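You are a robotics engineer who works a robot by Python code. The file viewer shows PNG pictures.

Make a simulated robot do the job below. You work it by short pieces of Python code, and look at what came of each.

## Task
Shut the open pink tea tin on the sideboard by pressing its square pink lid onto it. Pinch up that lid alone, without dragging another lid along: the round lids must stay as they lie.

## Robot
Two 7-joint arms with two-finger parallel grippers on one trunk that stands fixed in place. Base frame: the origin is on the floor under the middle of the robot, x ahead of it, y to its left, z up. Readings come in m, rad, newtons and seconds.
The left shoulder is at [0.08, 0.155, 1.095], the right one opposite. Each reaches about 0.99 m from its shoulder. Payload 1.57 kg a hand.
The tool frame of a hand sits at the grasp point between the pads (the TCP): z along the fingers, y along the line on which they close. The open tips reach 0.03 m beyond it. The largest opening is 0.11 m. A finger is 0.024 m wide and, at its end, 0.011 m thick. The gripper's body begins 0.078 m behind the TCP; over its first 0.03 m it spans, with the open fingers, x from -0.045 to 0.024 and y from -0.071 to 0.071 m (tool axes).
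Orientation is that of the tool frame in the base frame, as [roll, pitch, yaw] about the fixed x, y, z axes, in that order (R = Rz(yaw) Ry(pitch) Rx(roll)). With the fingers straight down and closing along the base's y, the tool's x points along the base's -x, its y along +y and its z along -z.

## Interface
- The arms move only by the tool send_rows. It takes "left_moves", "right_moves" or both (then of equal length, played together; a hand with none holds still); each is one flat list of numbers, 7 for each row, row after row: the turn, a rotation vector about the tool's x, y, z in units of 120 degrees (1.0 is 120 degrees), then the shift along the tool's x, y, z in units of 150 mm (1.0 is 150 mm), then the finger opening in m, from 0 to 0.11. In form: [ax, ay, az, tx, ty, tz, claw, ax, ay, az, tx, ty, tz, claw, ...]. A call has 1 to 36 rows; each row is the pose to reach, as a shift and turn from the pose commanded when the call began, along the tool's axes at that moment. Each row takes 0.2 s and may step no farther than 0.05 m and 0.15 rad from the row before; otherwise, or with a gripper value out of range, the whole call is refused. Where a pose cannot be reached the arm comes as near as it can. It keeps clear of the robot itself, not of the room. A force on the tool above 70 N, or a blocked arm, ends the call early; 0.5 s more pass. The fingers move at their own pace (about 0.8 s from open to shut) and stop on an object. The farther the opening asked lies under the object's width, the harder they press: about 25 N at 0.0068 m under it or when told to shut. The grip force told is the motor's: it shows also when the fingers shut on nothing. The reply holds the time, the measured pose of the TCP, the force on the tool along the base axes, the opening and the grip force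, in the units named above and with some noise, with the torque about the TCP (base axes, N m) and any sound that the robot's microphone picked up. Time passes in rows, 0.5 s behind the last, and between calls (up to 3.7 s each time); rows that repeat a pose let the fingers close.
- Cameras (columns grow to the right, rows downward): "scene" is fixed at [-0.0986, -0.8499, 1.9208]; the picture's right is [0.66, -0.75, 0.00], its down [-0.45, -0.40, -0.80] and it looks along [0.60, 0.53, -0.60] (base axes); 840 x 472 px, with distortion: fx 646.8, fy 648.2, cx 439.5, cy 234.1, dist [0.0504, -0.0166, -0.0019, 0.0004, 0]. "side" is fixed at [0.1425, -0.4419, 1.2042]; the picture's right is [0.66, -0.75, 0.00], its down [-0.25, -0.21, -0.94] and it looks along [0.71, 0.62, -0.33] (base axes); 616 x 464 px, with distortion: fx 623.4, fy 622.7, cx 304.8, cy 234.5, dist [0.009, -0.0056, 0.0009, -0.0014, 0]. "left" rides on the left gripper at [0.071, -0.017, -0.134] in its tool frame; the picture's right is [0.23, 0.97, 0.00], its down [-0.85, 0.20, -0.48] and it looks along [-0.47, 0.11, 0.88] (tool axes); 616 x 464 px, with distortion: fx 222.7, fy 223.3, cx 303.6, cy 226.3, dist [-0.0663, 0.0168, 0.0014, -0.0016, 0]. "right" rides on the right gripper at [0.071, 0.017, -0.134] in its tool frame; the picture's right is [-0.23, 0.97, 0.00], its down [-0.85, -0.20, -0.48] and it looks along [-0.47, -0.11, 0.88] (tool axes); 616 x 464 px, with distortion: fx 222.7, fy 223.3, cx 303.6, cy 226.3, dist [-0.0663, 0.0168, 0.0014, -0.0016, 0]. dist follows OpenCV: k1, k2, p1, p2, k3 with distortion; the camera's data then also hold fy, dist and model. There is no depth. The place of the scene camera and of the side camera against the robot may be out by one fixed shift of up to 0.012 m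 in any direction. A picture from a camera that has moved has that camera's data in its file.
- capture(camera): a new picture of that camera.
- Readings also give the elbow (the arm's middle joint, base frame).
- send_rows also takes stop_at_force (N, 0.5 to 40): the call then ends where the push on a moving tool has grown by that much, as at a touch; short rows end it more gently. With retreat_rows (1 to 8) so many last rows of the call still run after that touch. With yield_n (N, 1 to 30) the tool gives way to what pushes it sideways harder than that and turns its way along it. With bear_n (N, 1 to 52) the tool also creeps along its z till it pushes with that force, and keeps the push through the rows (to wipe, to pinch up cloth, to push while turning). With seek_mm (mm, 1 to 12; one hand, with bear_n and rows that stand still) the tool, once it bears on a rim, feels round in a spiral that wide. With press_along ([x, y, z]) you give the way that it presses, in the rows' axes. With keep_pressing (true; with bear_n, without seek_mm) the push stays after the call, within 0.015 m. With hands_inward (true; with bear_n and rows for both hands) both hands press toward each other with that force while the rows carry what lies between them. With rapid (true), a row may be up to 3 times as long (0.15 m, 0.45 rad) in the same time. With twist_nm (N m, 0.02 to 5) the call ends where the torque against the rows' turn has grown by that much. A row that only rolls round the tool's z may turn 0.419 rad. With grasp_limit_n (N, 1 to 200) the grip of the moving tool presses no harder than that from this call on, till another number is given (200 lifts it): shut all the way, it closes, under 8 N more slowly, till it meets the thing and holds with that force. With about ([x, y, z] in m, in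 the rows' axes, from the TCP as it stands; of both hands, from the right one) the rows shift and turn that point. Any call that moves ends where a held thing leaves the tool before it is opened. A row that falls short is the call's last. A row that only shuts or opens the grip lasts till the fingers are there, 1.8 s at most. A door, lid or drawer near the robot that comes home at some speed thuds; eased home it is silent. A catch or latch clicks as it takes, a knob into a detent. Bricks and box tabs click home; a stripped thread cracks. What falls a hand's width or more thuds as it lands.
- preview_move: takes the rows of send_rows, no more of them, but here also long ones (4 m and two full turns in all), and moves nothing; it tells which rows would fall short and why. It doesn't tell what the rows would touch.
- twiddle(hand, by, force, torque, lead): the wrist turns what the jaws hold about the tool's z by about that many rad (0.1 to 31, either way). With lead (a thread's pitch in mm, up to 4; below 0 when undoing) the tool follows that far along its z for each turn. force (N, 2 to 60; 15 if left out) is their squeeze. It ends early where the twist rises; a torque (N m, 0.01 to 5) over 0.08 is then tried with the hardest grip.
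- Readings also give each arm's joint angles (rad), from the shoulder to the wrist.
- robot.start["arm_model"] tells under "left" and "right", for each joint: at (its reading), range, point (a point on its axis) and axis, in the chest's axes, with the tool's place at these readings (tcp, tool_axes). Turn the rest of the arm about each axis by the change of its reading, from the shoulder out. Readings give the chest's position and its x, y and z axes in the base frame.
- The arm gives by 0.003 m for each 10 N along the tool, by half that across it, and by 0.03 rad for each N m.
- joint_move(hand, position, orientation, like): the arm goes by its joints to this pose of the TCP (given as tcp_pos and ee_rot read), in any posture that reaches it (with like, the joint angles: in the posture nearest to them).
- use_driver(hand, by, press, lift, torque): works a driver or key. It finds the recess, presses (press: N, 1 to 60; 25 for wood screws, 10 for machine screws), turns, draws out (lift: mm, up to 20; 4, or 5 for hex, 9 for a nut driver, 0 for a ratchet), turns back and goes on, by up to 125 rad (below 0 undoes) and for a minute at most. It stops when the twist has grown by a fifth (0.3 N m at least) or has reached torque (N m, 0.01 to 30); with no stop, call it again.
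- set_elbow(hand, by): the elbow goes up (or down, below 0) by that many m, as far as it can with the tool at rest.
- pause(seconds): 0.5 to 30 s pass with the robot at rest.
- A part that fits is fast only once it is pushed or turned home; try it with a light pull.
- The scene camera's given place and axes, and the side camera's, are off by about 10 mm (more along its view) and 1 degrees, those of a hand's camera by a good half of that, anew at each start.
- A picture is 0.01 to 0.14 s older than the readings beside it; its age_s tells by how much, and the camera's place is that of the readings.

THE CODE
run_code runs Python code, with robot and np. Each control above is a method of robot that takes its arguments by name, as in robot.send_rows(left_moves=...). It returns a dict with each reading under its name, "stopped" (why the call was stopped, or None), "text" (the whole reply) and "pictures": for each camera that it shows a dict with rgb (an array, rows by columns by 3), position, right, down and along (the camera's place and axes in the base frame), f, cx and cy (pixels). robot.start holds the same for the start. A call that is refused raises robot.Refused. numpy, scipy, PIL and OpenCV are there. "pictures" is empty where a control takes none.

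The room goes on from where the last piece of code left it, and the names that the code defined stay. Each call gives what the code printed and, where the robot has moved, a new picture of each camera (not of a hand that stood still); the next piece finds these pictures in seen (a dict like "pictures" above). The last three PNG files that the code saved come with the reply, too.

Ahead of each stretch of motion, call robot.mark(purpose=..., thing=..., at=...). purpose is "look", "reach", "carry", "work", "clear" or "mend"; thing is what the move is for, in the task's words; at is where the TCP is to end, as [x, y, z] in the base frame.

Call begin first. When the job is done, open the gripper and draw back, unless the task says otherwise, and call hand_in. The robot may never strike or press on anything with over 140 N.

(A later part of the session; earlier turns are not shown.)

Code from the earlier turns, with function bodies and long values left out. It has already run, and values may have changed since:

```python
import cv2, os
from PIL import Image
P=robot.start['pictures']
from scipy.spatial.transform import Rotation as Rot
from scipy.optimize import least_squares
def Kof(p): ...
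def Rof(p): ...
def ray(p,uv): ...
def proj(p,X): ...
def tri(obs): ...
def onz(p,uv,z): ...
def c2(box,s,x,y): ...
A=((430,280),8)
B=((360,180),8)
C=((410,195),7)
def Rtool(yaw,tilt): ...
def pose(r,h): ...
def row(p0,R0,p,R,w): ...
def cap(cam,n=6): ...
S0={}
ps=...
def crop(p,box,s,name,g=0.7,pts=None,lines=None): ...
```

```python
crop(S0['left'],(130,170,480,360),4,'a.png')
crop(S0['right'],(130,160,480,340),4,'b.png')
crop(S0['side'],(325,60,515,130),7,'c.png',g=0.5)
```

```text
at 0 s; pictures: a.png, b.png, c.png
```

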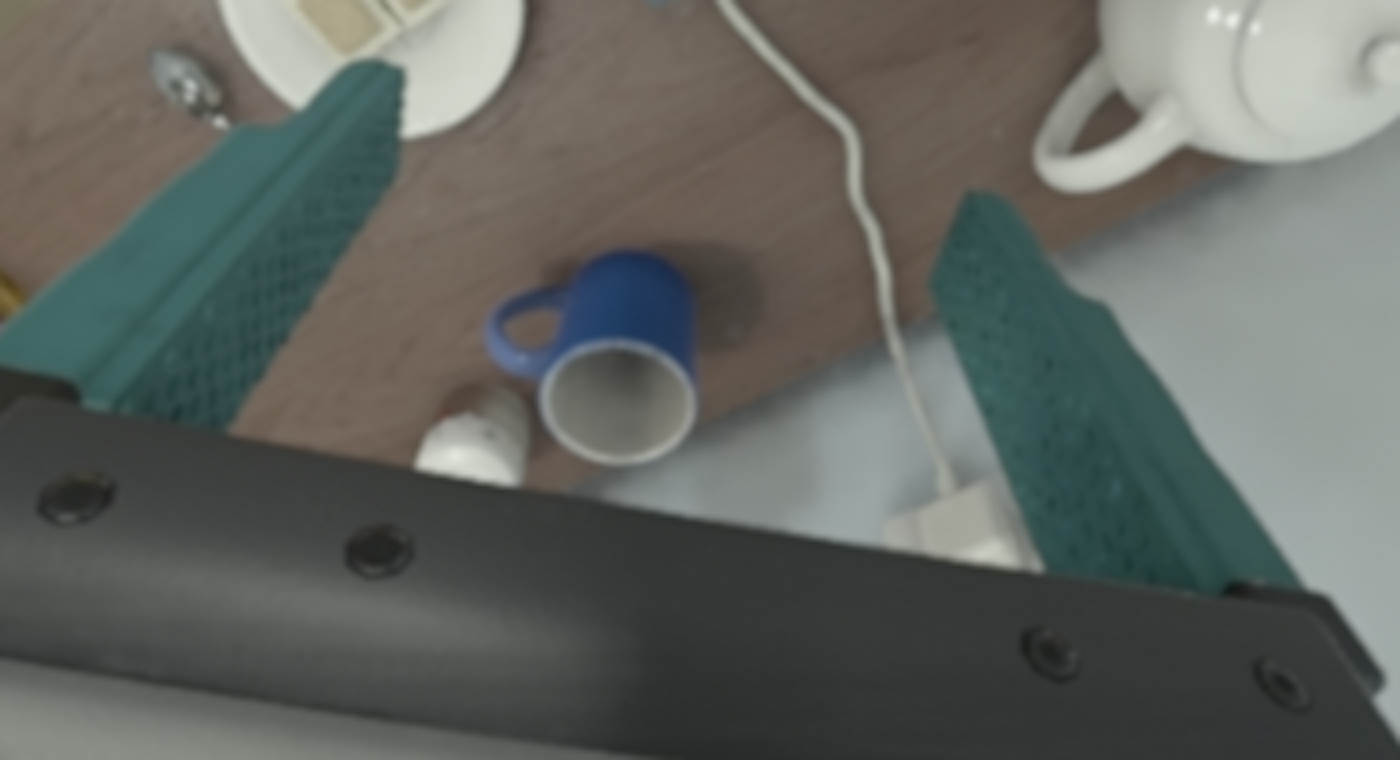

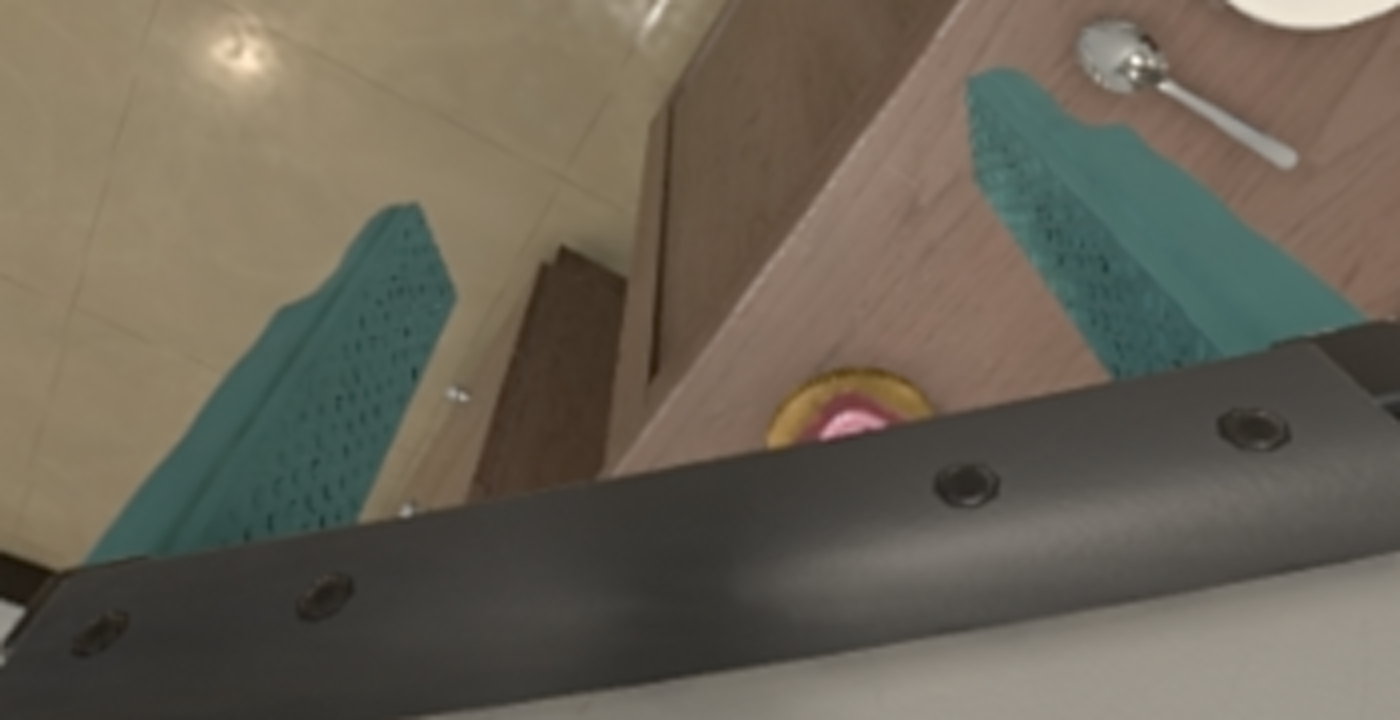

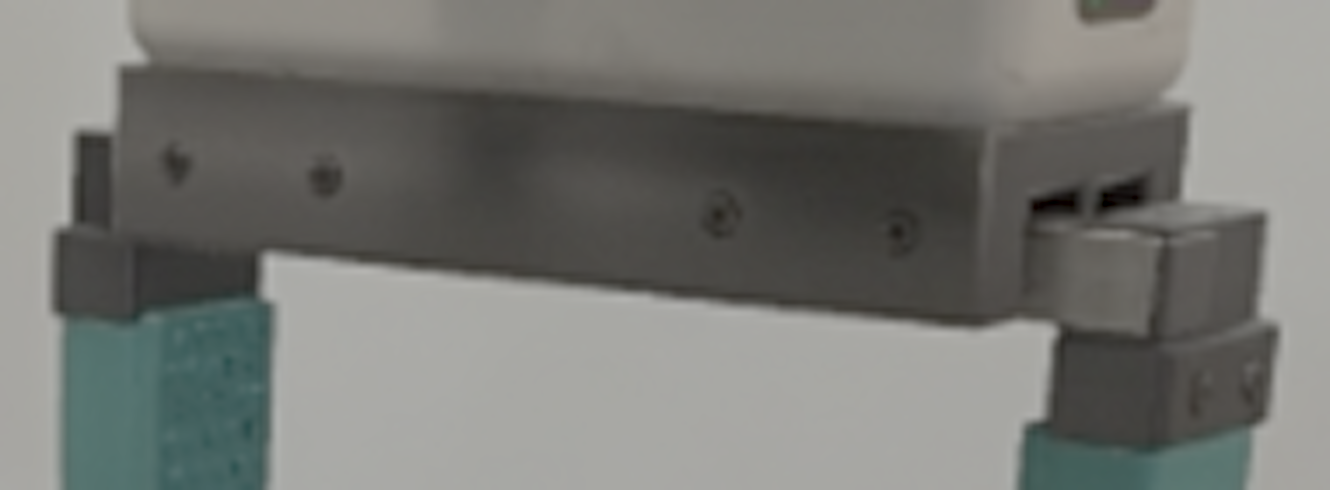

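```python
st=robot.start
# nominal mounts (tool frame) from the given data
MOUNT={}
for h,sg in (('left',-1),('right',1)):
    p,R=pose(st,h); MOUNT[h]=(R.T@(P[h]['position']-p),R.T@Rof(P[h])); print(h,MOUNT[h], R.T@(S0[h]['position']-p))
# states: name -> {hand:(p,R,width)}
STATE={'s0':{h:(*pose(st,h),0.11) for h in ('left','right')}}
OBS=[]  # (state,cam,key,uv,sigma)
def add(state,cam,box,s,d,sig=0.5):
    for k,u in d.items(): OBS.append((state,cam,k,c2(box,s,*u),sig))
add('s0','side',(0,200),4,dict(d1=(351,513),d2=(243,517),d3=(135,520),d4=(26,524),tb1=(751,583),tb2=(894,577),mug=(854,100),spn=(1163,459),cb1=(414,404),cb2=(448,339)),0.4)
add('s0','left',(150,70),5,dict(d1=(673,308),d2=(753,257),d3=(833,203),d4=(917,145),tb1=(407,456),tb2=(323,517),mug=(673,1000),cb1=(640,381),cb2=(720,508)),0.4)
add('s0','right',(380,0),4,dict(d1=(773,87),tb1=(394,426),tb2=(311,524),spn=(295,803),cb1=(848,150),cb2=(920,252)),0.4)
add('s0','scene',(215,200),4,dict(d1=(189,453),d2=(134,455),d3=(80,457),tb1=(396,484),tb2=(468,481),mug=(447,152),spn=(621,381),cb1=(225,400),cb2=(229,348)),0.4)
add('s0','scene',(215,200),4,dict(corner=(1186,150)),0.7); OBS.append(('s0','side','corner',np.array([506,251.8]),1.0))
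# hand points: (hand,kind,sx,sy)
add('s0','left',(130,170),4,{('left','s2',0,-1):(76,496),('left','s1',0,-1):(378,550),('left','s1',0,1):(1050,653),('left','s2',0,1):(1283,683)},0.4)
add('s0','left',(130,170),4,{('left','ti',1,-1):(406,67),('left','ti',-1,-1):(398,170),('left','ti',1,1):(968,190),('left','ti',-1,1):(929,283)},0.7)
add('s0','right',(130,160),4,{('right','s2',0,-1):(101,632),('right','s1',0,-1):(325,596),('right','s1',0,1):(967,484),('right','s2',0,1):(1254,429)},0.4)
add('s0','right',(130,160),4,{('right','ti',1,-1):(417,202),('right','ti',-1,-1):(458,297),('right','ti',1,1):(966,76),('right','ti',-1,1):(975,181)},0.7)
add('s0','side',(325,60),7,{('right','s2',0,1):(176,163),('right','s1',0,1):(325,177),('right','s1',0,-1):(720,214),('right','s2',0,-1):(899,232)},0.4)
add('s0','side',(0,0),7,{('left','s2',0,1):(113,62),('left','s1',0,1):(172,63),('left','s1',0,-1):(338,65),('left','s2',0,-1):(411,65)},0.5)
add('s0','side',(325,170),8,{('right','ti',1,1):(160,371),('right','ti',-1,1):(283,324),('right','ti',1,-1):(1074,607)},0.7)
add('s0','side',(325,170),8,{('right','to',1,1):(92,350),('right','to',1,-1):(1175,626),('right','to',-1,-1):(1278,570)},1.2)
add('s0','side',(0,0),7,{('left','ti',1,1):(252,788),('left','ti',-1,1):(381,773),('left','ti',1,-1):(610,862)},0.7)
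add('s0','side',(0,0),7,{('left','to',-1,-1):(771,852)},1.2)
add('s0','scene',(340,210),8,{('right','ti',1,1):(300,692),('right','ti',-1,1):(367,647),('right','ti',1,-1):(625,900),('right','to',1,-1):(655,918),('right','to',-1,-1):(720,872)},0.9)
HP0=np.array([0.02,0.026,0.048,-0.087,0.012,0.03,0.011]); HPs=np.array([.01,.01,.01,.01,.001,.001,.002])
def handpt(k,hp,w):
    _,kind,sx,sy=k
    if kind=='s1': return np.array([hp[0],sy*hp[1],hp[3]])
    if kind=='s2': return np.array([hp[0],sy*hp[2],hp[3]])
    if kind=='ti': return np.array([sx*hp[4],sy*w/2,hp[5]])
    if kind=='to': return np.array([sx*hp[4],sy*(w/2+hp[6]),hp[5]])
CAMS=['side','scene','left','right']
def mkcam(cam,d,hand=None):
    c={k:P[cam][k] for k in ('f','fy','cx','cy','dist')}
    if cam in ('side','scene'):
        R=Rof(P[cam])@Rot.from_rotvec(d[:3]).as_matrix(); pos=P[cam]['position']+d[3:]
    else:
        p,Rt=hand[:2]; R=Rt@MOUNT[cam][1]@Rot.from_rotvec(d[:3]).as_matrix(); pos=p+Rt@(MOUNT[cam][0]+d[3:])
    c.update(position=pos,right=R[:,0],down=R[:,1],along=R[:,2]); return c
def BA(verbose=True):
    global CAL,HP,PTS,HANDS
    keys=sorted({o[2] for o in OBS if isinstance(o[2],str)})
    X0=[tri([(mkcam(o[1],np.zeros(6),STATE[o[0]].get(o[1])),o[3]) for o in OBS if o[2]==k])[0] for k in keys]
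    hs=[(s,h) for s in STATE for h in STATE[s]]
    x0=np.r_[np.zeros(24),HP0,np.zeros(6*len(hs)),np.ravel(X0)]
    def unpack(x):
        cal={c:x[6*i:6*i+6] for i,c in enumerate(CAMS)}; hp=x[24:31]
        dh=x[31:31+6*len(hs)].reshape(-1,6)
        H={k:(STATE[k[0]][k[1]][0]+d[3:],STATE[k[0]][k[1]][1]@Rot.from_rotvec(d[:3]).as_matrix(),STATE[k[0]][k[1]][2]) for k,d in zip(hs,dh)}
        return cal,hp,dh,H,dict(zip(keys,x[31+6*len(hs):].reshape(-1,3)))
    def res(x,raw=False):
        cal,hp,dh,H,pts=unpack(x); r=[]; cc={}
        for s,c,k,uv,sig in OBS:
            if (s,c) not in cc: cc[s,c]=mkcam(c,cal[c],H.get((s,c)))
            if isinstance(k,str): X=pts[k]
            else: p,R,w=H[s,k[0]]; X=p+R@handpt(k,hp,w)
            r.append((proj(cc[s,c],X)[0]-uv)/(1 if raw else sig))
        if raw: return r
        for c in CAMS:
            f=1 if c in('side','scene') else .5
            r+= [cal[c][:3]/(0.015*f),cal[c][3:]/(0.01*f)]
        r+=[(hp-HP0)/HPs,(dh/np.array([.002]*3+[.0007]*3)).ravel()]
        return np.concatenate(r)
    so=least_squares(res,x0,loss='soft_l1',f_scale=2,x_scale=0.01)
    CAL,HP,dh,HANDS,PTS=unpack(so.x)
    if verbose:
        print('cost',so.cost,len(OBS)); print(CAL,HP,dh,PTS,sep='\n')
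        for o,r in zip(OBS,res(so.x,True)):
            if np.abs(r).max()>0.9: print(o[:3],r)
BA()
def C_(cam,state=None,img=None):
    c=mkcam(cam,CAL[cam],HANDS.get((state,cam)))
    if img is not None: c['rgbf']=img['rgbf']; c['rgb']=img['rgb']
    return c
sd,sc=C_('side'),C_('scene')
print('lid top',tri([(sd,c2(*A,478,283)),(sc,c2(*C,428,765))]))
print('tin top',tri([(sd,c2(*B,412,187)),(sc,c2(*C,252,174))]))
print('tin front foot',tri([(sd,c2(*B,392,775)),(sc,c2(*C,238,472))]))
crop(S0['side'],(440,290,540,370),12,'a.png')
crop(S0['scene'],(445,285,500,335),18,'b.png')
crop(S0['left'],(80,220,145,275),14,'c.png')
```

```text
left (array([ 0.0726, -0.0162, -0.1312]), array([[ 0.228 , -0.8536, -0.4683],
       [ 0.9737,  0.1999,  0.1097],
       [-0.    , -0.481 ,  0.8767]])) [ 0.0726 -0.0162 -0.1312]
right (array([ 0.071 ,  0.0173, -0.1331]), array([[-0.2251, -0.8554, -0.4666],
       [ 0.9743, -0.1978, -0.1074],
       [-0.0004, -0.4788,  0.8779]])) [ 0.071   0.0173 -0.1331]
cost 30.619219326646295 75
{'side': array([-0.013 ,  0.0029, -0.0028, -0.0095, -0.0079, -0.0002]), 'scene': array([ 0.0042,  0.0005, -0.0043,  0.004 , -0.018 , -0.0097]), 'left': array([ 0.0023, -0.0032,  0.0012,  0.0021,  0.0017,  0.0028]), 'right': array([ 0.0038,  0.0013,  0.0064, -0.0012, -0.0015, -0.0012])}
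[ 0.0225  0.025   0.0455 -0.086   0.0112  0.0298  0.0105]
[[ 0.0001  0.0003 -0.0001  0.0004 -0.0007 -0.0007]
 [-0.0015 -0.     -0.0003 -0.0003  0.0009  0.0008]]
{'cb1': array([0.4929, 0.1844, 0.8694]), 'cb2': array([0.5265, 0.2181, 0.8687]), 'corner': array([ 1.1522, -0.0442,  0.7983]), 'd1': array([0.4705, 0.1887, 0.8394]), 'd2': array([0.4484, 0.2121, 0.839 ]), 'd3': array([0.4261, 0.2342, 0.8392]), 'd4': array([0.4035, 0.2563, 0.8392]), 'mug': array([0.7186, 0.2398, 0.8962]), 'spn': array([0.7121, 0.0769, 0.8022]), 'tb1': array([0.5475, 0.0976, 0.8166]), 'tb2': array([0.5783, 0.0668, 0.8167])}
('s0', 'scene', 'cb1') [-1.8163 -0.1013]
lid top (array([ 0.8229, -0.163 ,  0.8406]), [array([-0.4, -0.3]), array([0.2, 0.2])])
tin top (array([0.9723, 0.0493, 0.9115]), [array([0., 0.]), array([-0., -0.])])
tin front foot (array([0.9356, 0.0233, 0.802 ]), [array([0.1, 0. ]), array([-0., -0.])])
at 0 s; pictures: a.png, b.png, c.png
```

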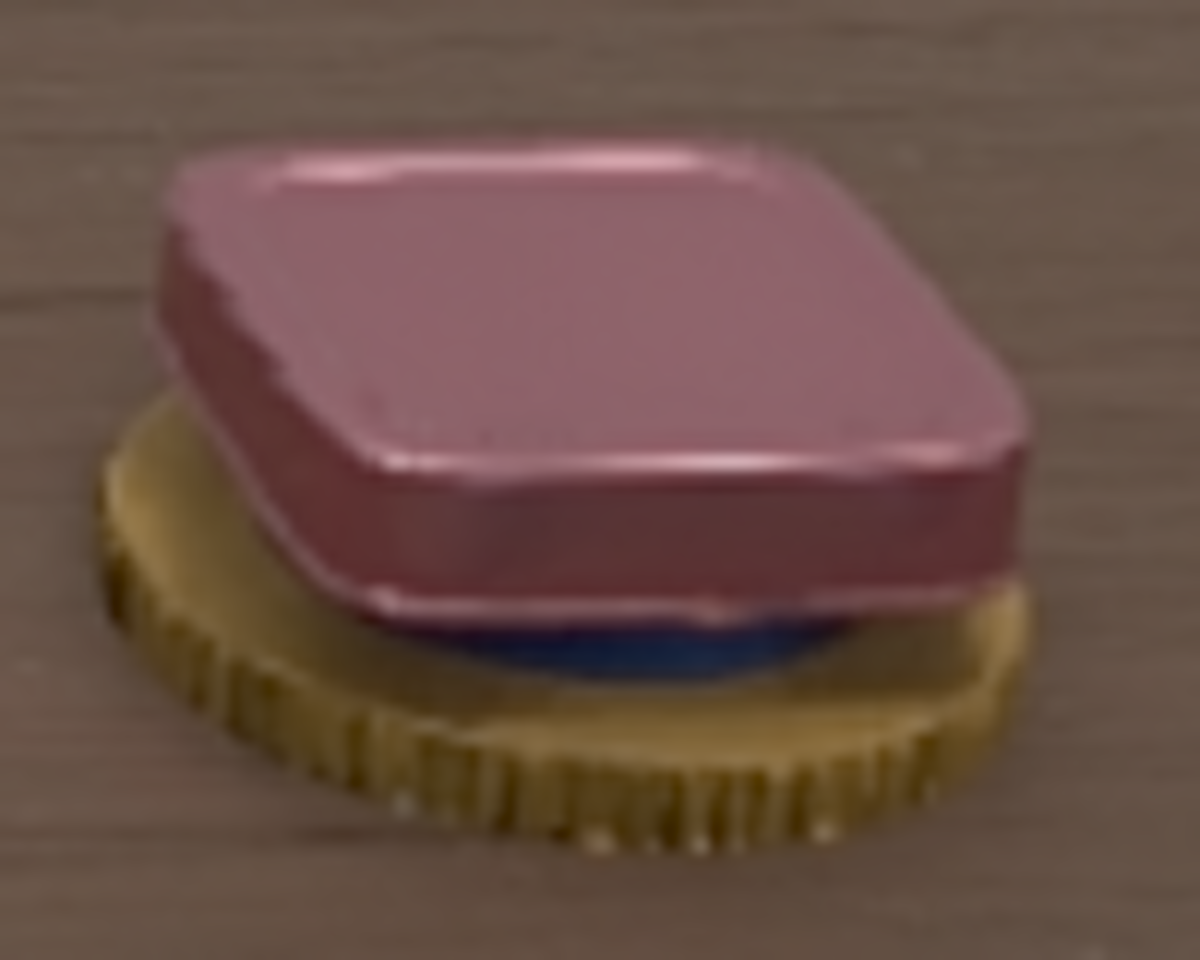

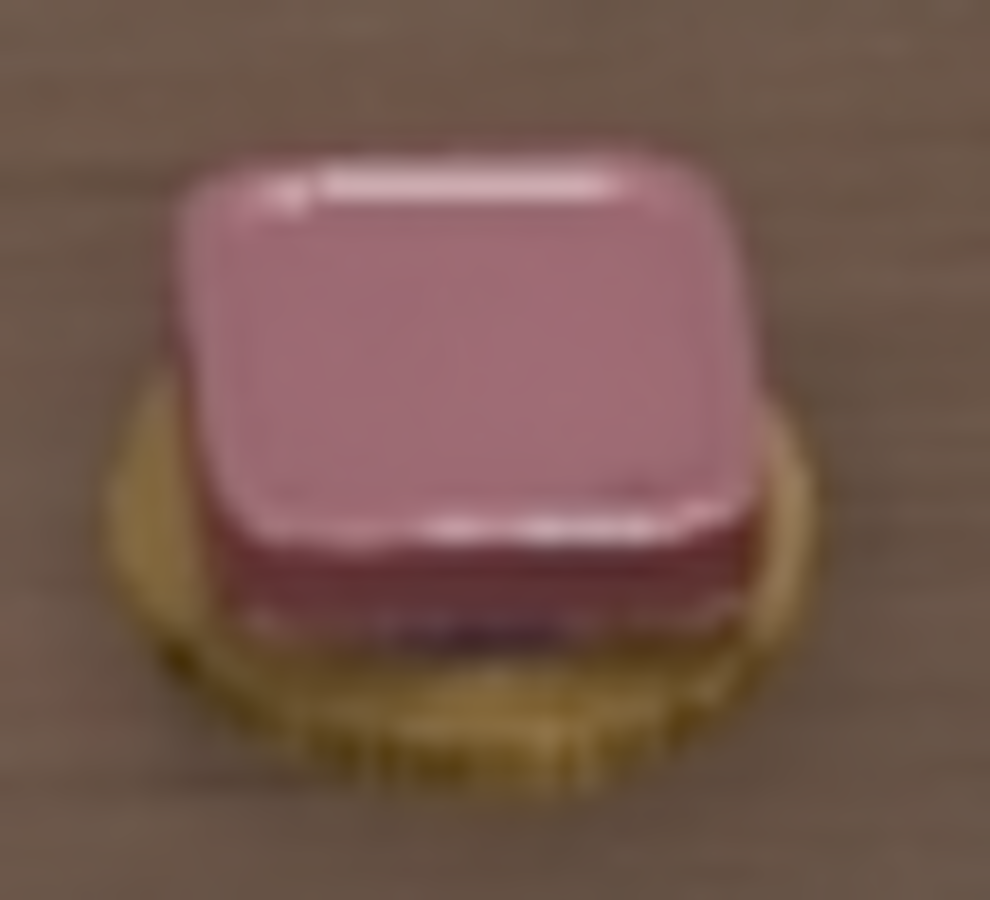

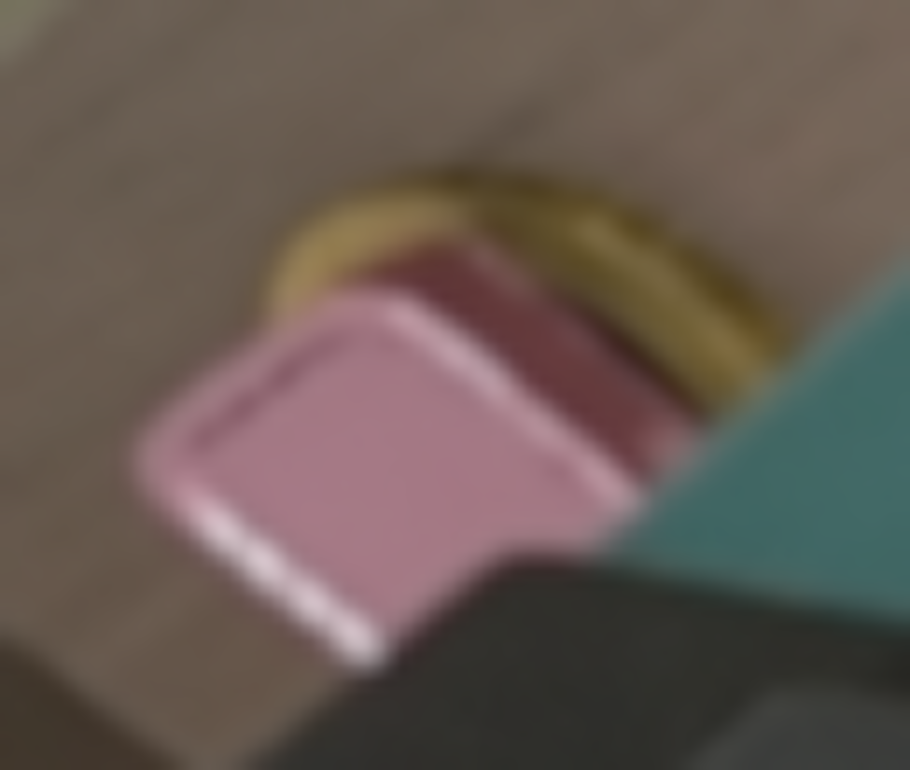

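```python
def rsq(a,r,n=10,m=12):
    pts=[]
    for i in range(4):
        c,s=np.cos(i*np.pi/2),np.sin(i*np.pi/2); M=np.array([[c,-s],[s,c]])
        for t in np.linspace(-(a-r),a-r,m,endpoint=False): pts.append(M@[a,t])
        for t in np.linspace(0,np.pi/2,n,endpoint=False): pts.append(M@[a-r+r*np.cos(t),a-r+r*np.sin(t)])
    pts.append(pts[0]); return np.array(pts)
def ring(c,yaw,a,r,dz=0,R=None):
    q=np.c_[rsq(a,r),np.full(89,dz)]
    if R is None: R=Rot.from_euler('z',yaw).as_matrix()
    return q@R.T+c
def circ(c,r):
    t=np.linspace(0,2*np.pi,90); return np.c_[r*np.cos(t),r*np.sin(t),0*t]+c
def dpoly(L,us):
    us=np.atleast_2d(us); a=L[:-1];d=L[1:]-a
    t=np.clip(((us[:,None]-a)*d).sum(2)/np.maximum((d*d).sum(1),1e-12),0,1)
    v=us[:,None]-(a+t[...,None]*d); n=np.linalg.norm(v,axis=2); i=n.argmin(1); j=np.arange(len(us))
    return n[j,i]*np.sign(d[i,0]*v[j,i,1]-d[i,1]*v[j,i,0])
def U(box,s,l): return np.array([c2(box,s,*u) for u in l])
lf=C_('left','s0')
a_=((440,290),12); b_=((445,285),18); c_=((80,220),14)
LOBS=[('side',None,'top',U(*a_,[(300,145),(500,140),(700,136),(800,152),(880,228),(960,325),(1020,400),(1000,465),(850,478),(650,482),(480,484),(370,470),(300,400),(230,300),(170,205),(200,160)])),
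('side',None,'bot',U(*a_,[(160,345),(215,445),(290,560),(370,620),(500,628),(700,624),(900,614),(990,597)])),
('side',None,'blue',U(*a_,[(480,655),(560,677),(660,686),(760,678),(830,645)])),
('side',None,'ytop',U(*a_,[(150,405),(105,490),(170,610),(300,693),(500,752),(700,768),(880,742),(1000,680),(1030,610)])),
('side',None,'ybot',U(*a_,[(110,610),(200,720),(330,790),(520,840),(700,852),(880,825),(990,760)])),
('scene',None,'top',U(*b_,[(320,157),(470,152),(620,148),(710,180),(745,280),(765,430),(740,520),(600,547),(400,553),(260,540),(205,440),(183,300),(185,195)])),
('scene',None,'bot',U(*b_,[(300,642),(650,632)])),
('scene',None,'ytop',U(*b_,[(140,395),(100,510),(150,630),(490,752),(760,660),(828,520),(790,410)])),
('left','s0','top',U(*c_,[(350,290),(250,350),(170,410),(132,465),(200,552),(300,632),(450,320),(560,415)])),
('left','s0','bot',U(*c_,[(480,228),(580,310),(670,395)])),
('left','s0','ytop',U(*c_,[(268,295),(320,215),(420,190)]))]
def lidcurves(x):
    c=x[:3]
    return dict(top=ring(c,x[3],x[4],x[5]),bot=ring(c,x[3],x[4]+0.0005,x[5],-x[6]),blue=circ([x[7],x[8],x[13]],x[9]),ytop=circ([x[10],x[11],x[13]],x[12]),ybot=circ([x[10],x[11],x[14]],x[12]))
def fitlid(x0):
    cs=[C_(c,s) for c,s,_,_ in LOBS]
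    def f(x):
        cv=lidcurves(x)
        return np.concatenate([dpoly(proj(c,cv[o[2]]),o[3]) for c,o in zip(cs,LOBS)]+[(x[7:9]-x[:2])/0.01])
    so=least_squares(f,x0,x_scale=0.01,loss='soft_l1',f_scale=0.5); print(so.x,np.degrees(so.x[3]),np.std(so.fun)); return so.x
XL=fitlid(np.array([.823,-.163,.84,-0.8,.037,.01,.016,.823,-.163,.03,.823,-.163,.045,.81,.80]))
cv=lidcurves(XL)
crop(S0['side'],(440,290,540,370),10,'a.png',lines=[proj(sd,v) for v in cv.values()])
crop(S0['scene'],(420,200,475,270),14,'b.png')
crop(S0['side'],(370,188,450,285),11,'c.png')
for h in ['left','right']:
    p0,R0=pose(robot.start,h)
    for tilt in [35,40,45,50,55]:
        R=Rtool(-11,tilt)
        for z in (0.905,0.95):
            r=robot.preview_move(**{h+'_moves':row(p0,R0,np.array([0.975,0.049,z])-R[:,2]*0.022,R,0.07)})
            print(h,tilt,z,r['text'][:110])
```

```text
[ 0.8247 -0.1617  0.8392 -0.7939  0.038   0.0126  0.0164  0.8234 -0.1649
  0.029   0.8237 -0.162   0.048   0.8116  0.802 ] -45.485633749038996 0.34176709411651834
left 35 0.905 left hand would fall short: row 1 (row 1: the arm is stretched; short by 0.006 m and 0.0 rad; no clear posture
left 35 0.95 left hand would fall short: row 1 (row 1: the arm is stretched; short by 0.011 m and 0.017 rad; no clear postu
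left 40 0.905 every row is in reach
left 40 0.95 every row is in reach
left 45 0.905 every row is in reach
left 45 0.95 every row is in reach
left 50 0.905 every row is in reach
left 50 0.95 every row is in reach
left 55 0.905 every row is in reach
left 55 0.95 every row is in reach
right 35 0.905 right hand would fall short: row 1 (row 1: the arm is stretched; short by 0.051 m and 0.07 rad; no clear postu
right 35 0.95 right hand would fall short: row 1 (row 1: the arm is stretched; short by 0.056 m and 0.087 rad; no clear post
right 40 0.905 right hand would fall short: row 1 (row 1: the arm is stretched; short by 0.028 m and 0.035 rad; no clear post
right 40 0.95 right hand would fall short: row 1 (row 1: the arm is stretched; short by 0.031 m and 0.052 rad; no clear post
right 45 0.905 right hand would fall short: row 1 (row 1: the arm is stretched; short by 0.007 m and 0.017 rad; no clear post
right 45 0.95 right hand would fall short: row 1 (row 1: the arm is stretched; short by 0.008 m and 0.017 rad; no clear post
right 50 0.905 every row is in reach
right 50 0.95 every row is in reach
right 55 0.905 every row is in reach
right 55 0.95 every row is in reach
at 0 s; pictures: scene, side, a.png, b.png, c.png
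```

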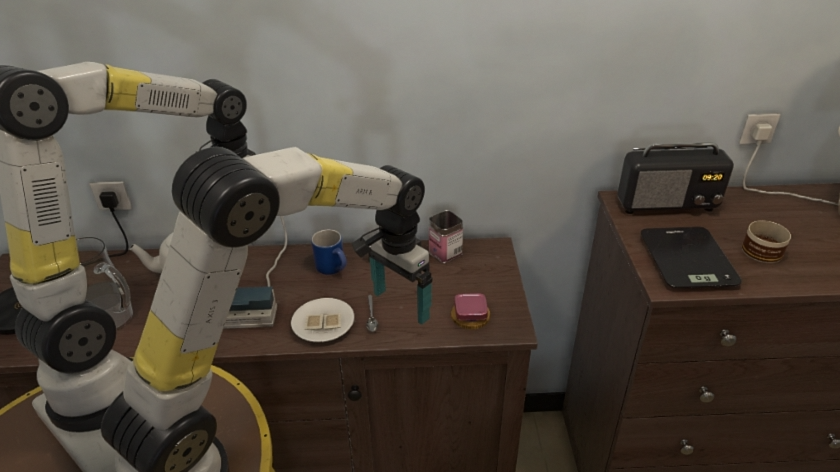

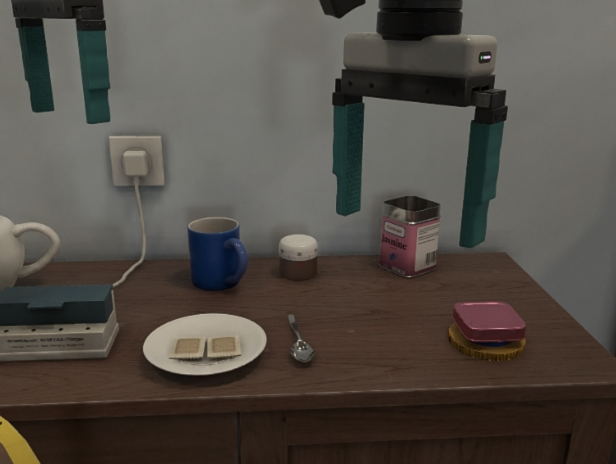

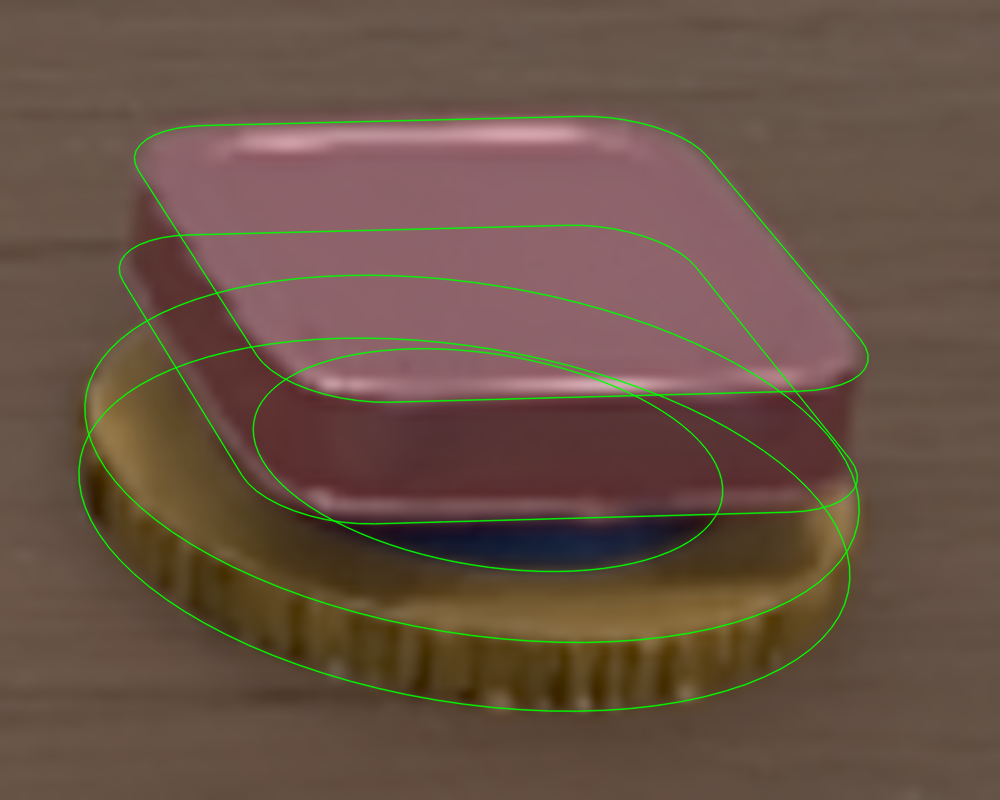

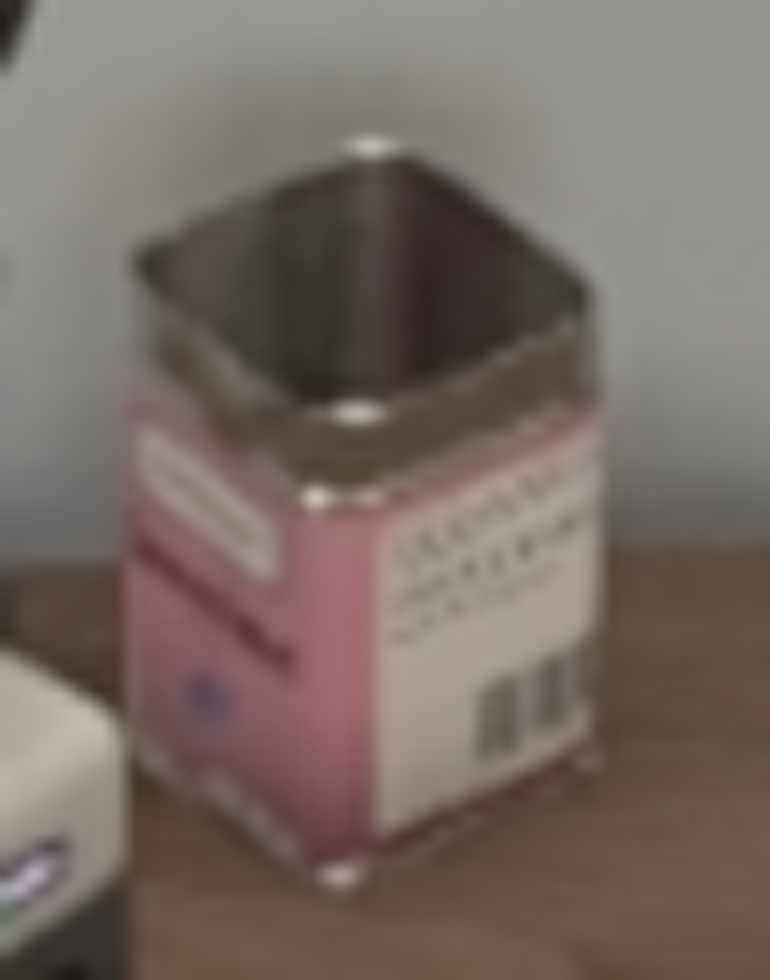

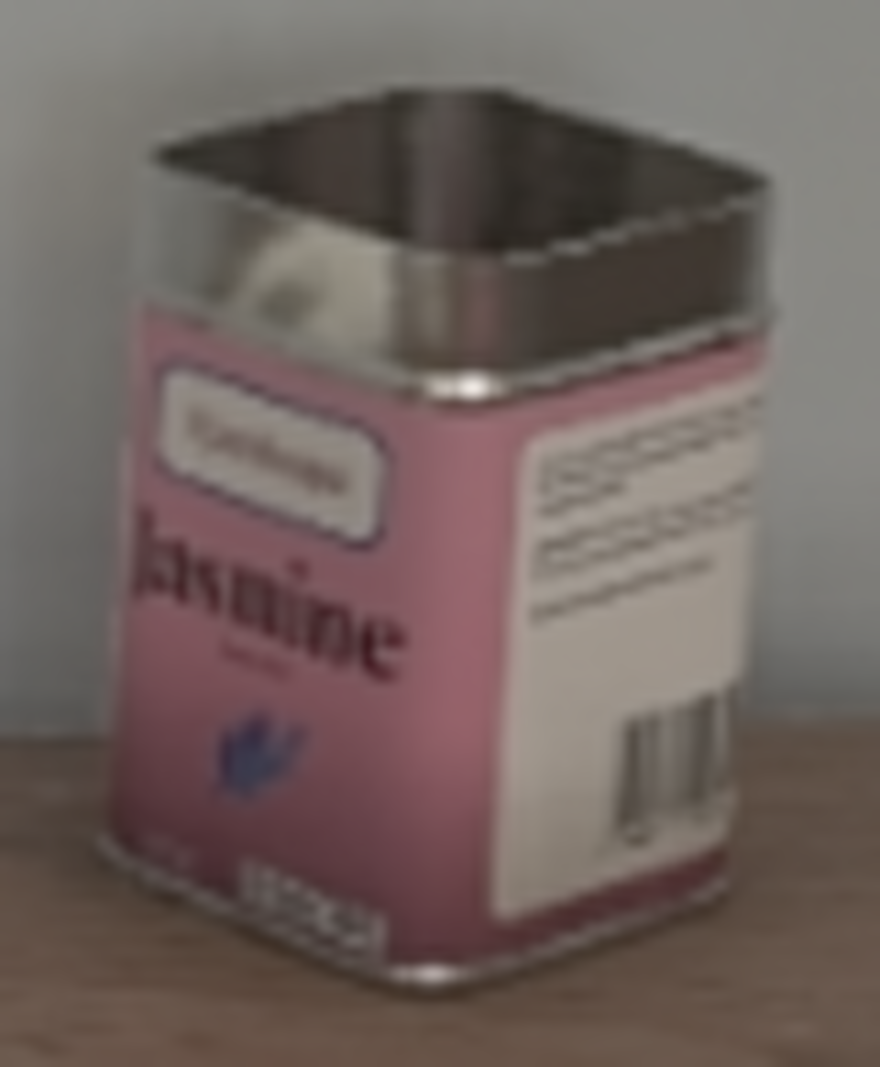

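```python
b_=((420,200),14); c_=((370,188),11)
TOBS=[('side',None,'rim',U(*c_,[(150,158),(240,127),(330,101),(440,85),(560,108),(680,147),(772,187),(700,217),(620,240),(520,260),(440,256),(350,230),(250,198)])),
('side',None,'bead',U(*c_,[(200,318),(300,352),(380,378),(465,388),(560,375),(650,350),(740,326)])),
('side',None,'foot',U(*c_,[(110,855),(200,897),(300,940),(430,976),(550,950),(650,914),(725,882)])),
('scene',None,'rim',U(*b_,[(133,265),(200,222),(290,178),(370,147),(450,180),(530,243),(594,300),(520,350),(440,390),(355,411),(270,380),(200,325)])),
('scene',None,'bead',U(*b_,[(340,499),(460,462),(540,423)])),
('scene',None,'foot',U(*b_,[(340,877),(470,822),(585,762)]))]
def tincurves(x):
    return dict(rim=ring(x[:3],x[3],x[4],x[5]),bead=ring(x[:3],x[3],x[4]+.001,x[5]+.001,-x[6]),foot=ring(x[:3],x[3],x[4]+.001,x[5]+.001,-x[7]))
def fittin(x0):
    cs=[C_(c,s) for c,s,_,_ in TOBS]
    def f(x):
        cv=tincurves(x)
        return np.concatenate([dpoly(proj(c,cv[o[2]]),o[3]) for c,o in zip(cs,TOBS)])
    so=least_squares(f,x0,x_scale=0.01,loss='soft_l1',f_scale=0.5); print(so.x,np.degrees(so.x[3]),np.std(so.fun)); return so.x
XT=fittin(np.array([.972,.049,.9115,-.19,.036,.011,.018,.108]))
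crop(S0['side'],(370,188,450,285),10,'c.png',lines=[proj(sd,v) for v in tincurves(XT).values()])
TILT=42
def grasp_pose(c,yaw,below=0.0175):
    R=Rtool(yaw,TILT); fw=np.array([np.cos(np.radians(yaw)),np.sin(np.radians(yaw)),0])
    apex=np.array(c)-0.001*fw-[0,0,below]
    return apex-R@np.array([0.012,0,0.03]),R
from scipy.interpolate import CubicSpline
def ease(t): return t*t*(3-2*t)
def path(p0,R0,p1,R1,w0,w1,n,via=None):
    rv=Rot.from_matrix(R0.T@R1).as_rotvec(); rows=[]
    for i in range(1,n+1):
        s=ease(i/n)
        cp=[np.array(p0)]+[np.array(v) for v in (via or [])]+[np.array(p1)]
        while len(cp)>1: cp=[a+(b-a)*s for a,b in zip(cp,cp[1:])]
        rows+=row(p0,R0,cp[0],R0@Rot.from_rotvec(rv*s).as_matrix(),w0+(w1-w0)*s)
    return [float(v) for v in rows]
pg,Rg=grasp_pose(XL[:3],np.degrees(XL[3])); print(pg)
p0,R0=pose(st,'left')
ppre=pg-0.03*Rg[:,2]+[0,0,0.03]
rows=path(p0,R0,ppre,Rg,0.11,0.10,17,via=[(p0+ppre)/2+[0.04,0,0.04]])
print(ppre,robot.preview_move(left_moves=rows+row(p0,R0,pg,Rg,0.1))['text'])
```

```text
[ 0.972   0.0488  0.9116 -0.1904  0.0352  0.0119  0.019   0.1093] -10.909707501699009 0.28476029883947673
[ 0.8162 -0.153   0.852 ]
[ 0.8021 -0.1387  0.9043] every row is in reach
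at 0 s; pictures: scene, side, c.png
```

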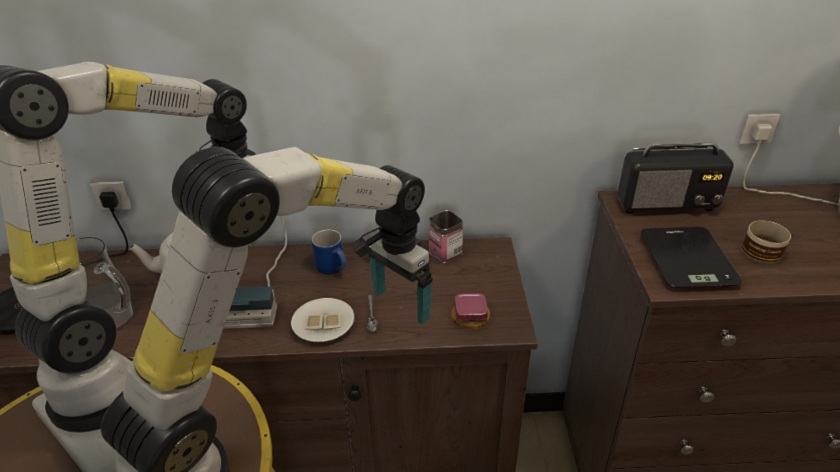

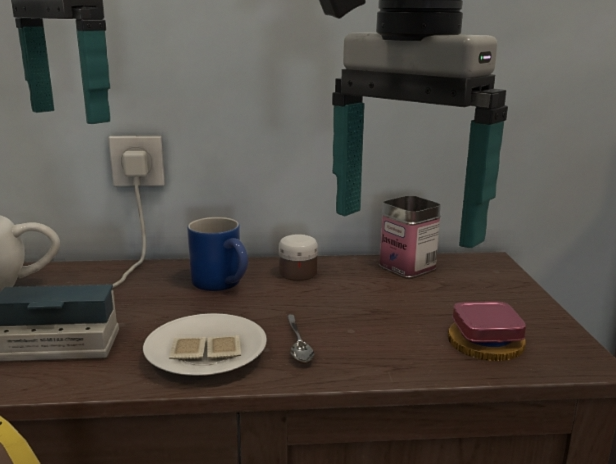

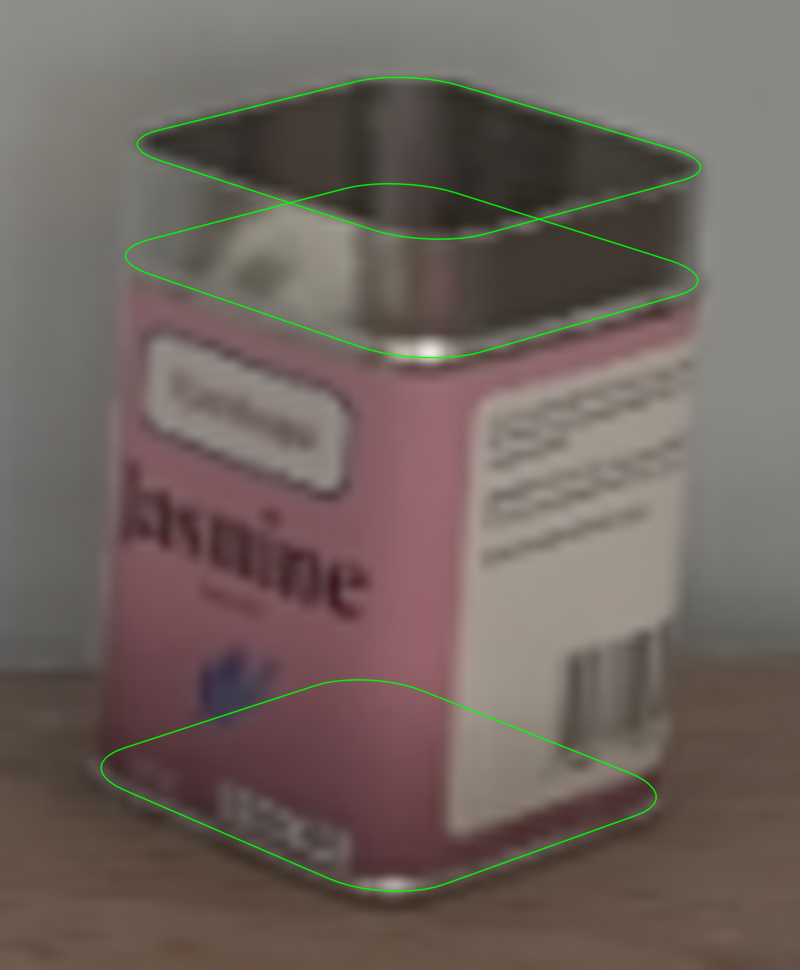

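```python
robot.mark(purpose='reach',thing='square pink lid',at=[float(v) for v in ppre])
r1=robot.send_rows(left_moves=rows); print(r1['text'])
print(ppre,Rot.from_matrix(Rg).as_euler('xyz'))
S1={c:cap(c,6)[0] for c in CAMS}
p,R=pose(r1,'left'); print(R.T@(S1['left']['position']-p), Rot.from_matrix(MOUNT['left'][1].T@R.T@Rof(S1['left'])).as_rotvec())
crop(S1['left'],(190,100,420,290),6,'a.png')
crop(S1['side'],(360,200,540,370),7,'b.png')
crop(S1['scene'],(400,240,510,340),10,'c.png')
```

```text
clock: 4.8
left_tcp_pos: [0.8007, -0.1391, 0.9064]
left_ee_rot: [3.135, 0.732, 2.345]
left_ft_force: [-0.4, -0.7, 0.1]
left_torque: [0.03, 0.0, 0.02]
left_width: 0.0999
left_gripper_force: 0.0
left_joint angles: [-0.063, 1.033, 0.377, 1.344, -0.237, 0.222, -0.454]
left_elbow: [0.4347, 0.1451, 1.2696]
right_tcp_pos: [0.5619, -0.1918, 1.0633]
right_ee_rot: [3.142, -0.001, 3.14]
right_ft_force: [-0.3, 0.0, -0.2]
right_torque: [0.0, 0.03, 0.01]
right_width: 0.11
right_gripper_force: 0.2
right_joint angles: [-0.101, 0.319, -0.131, 1.791, -0.14, 1.033, 0.049]
right_elbow: [0.2405, -0.2031, 1.4528]
left joints allow a turn about the tool's z of: [3.142, -4.538]
chest position: [0.0842, -0.0006, 1.0951]
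chest axes: [[1.0, 0.0, -0.0037], [0.0, 1.0, 0.0005], [0.0037, -0.0005, 1.0]]
[ 0.8021 -0.1387  0.9043] [3.1416 0.733  2.3477]
[ 0.0727 -0.0161 -0.1326] [ 0.0035 -0.0012  0.0007]
at 5 s; pictures: scene, left, side, a.png, b.png, c.png
```

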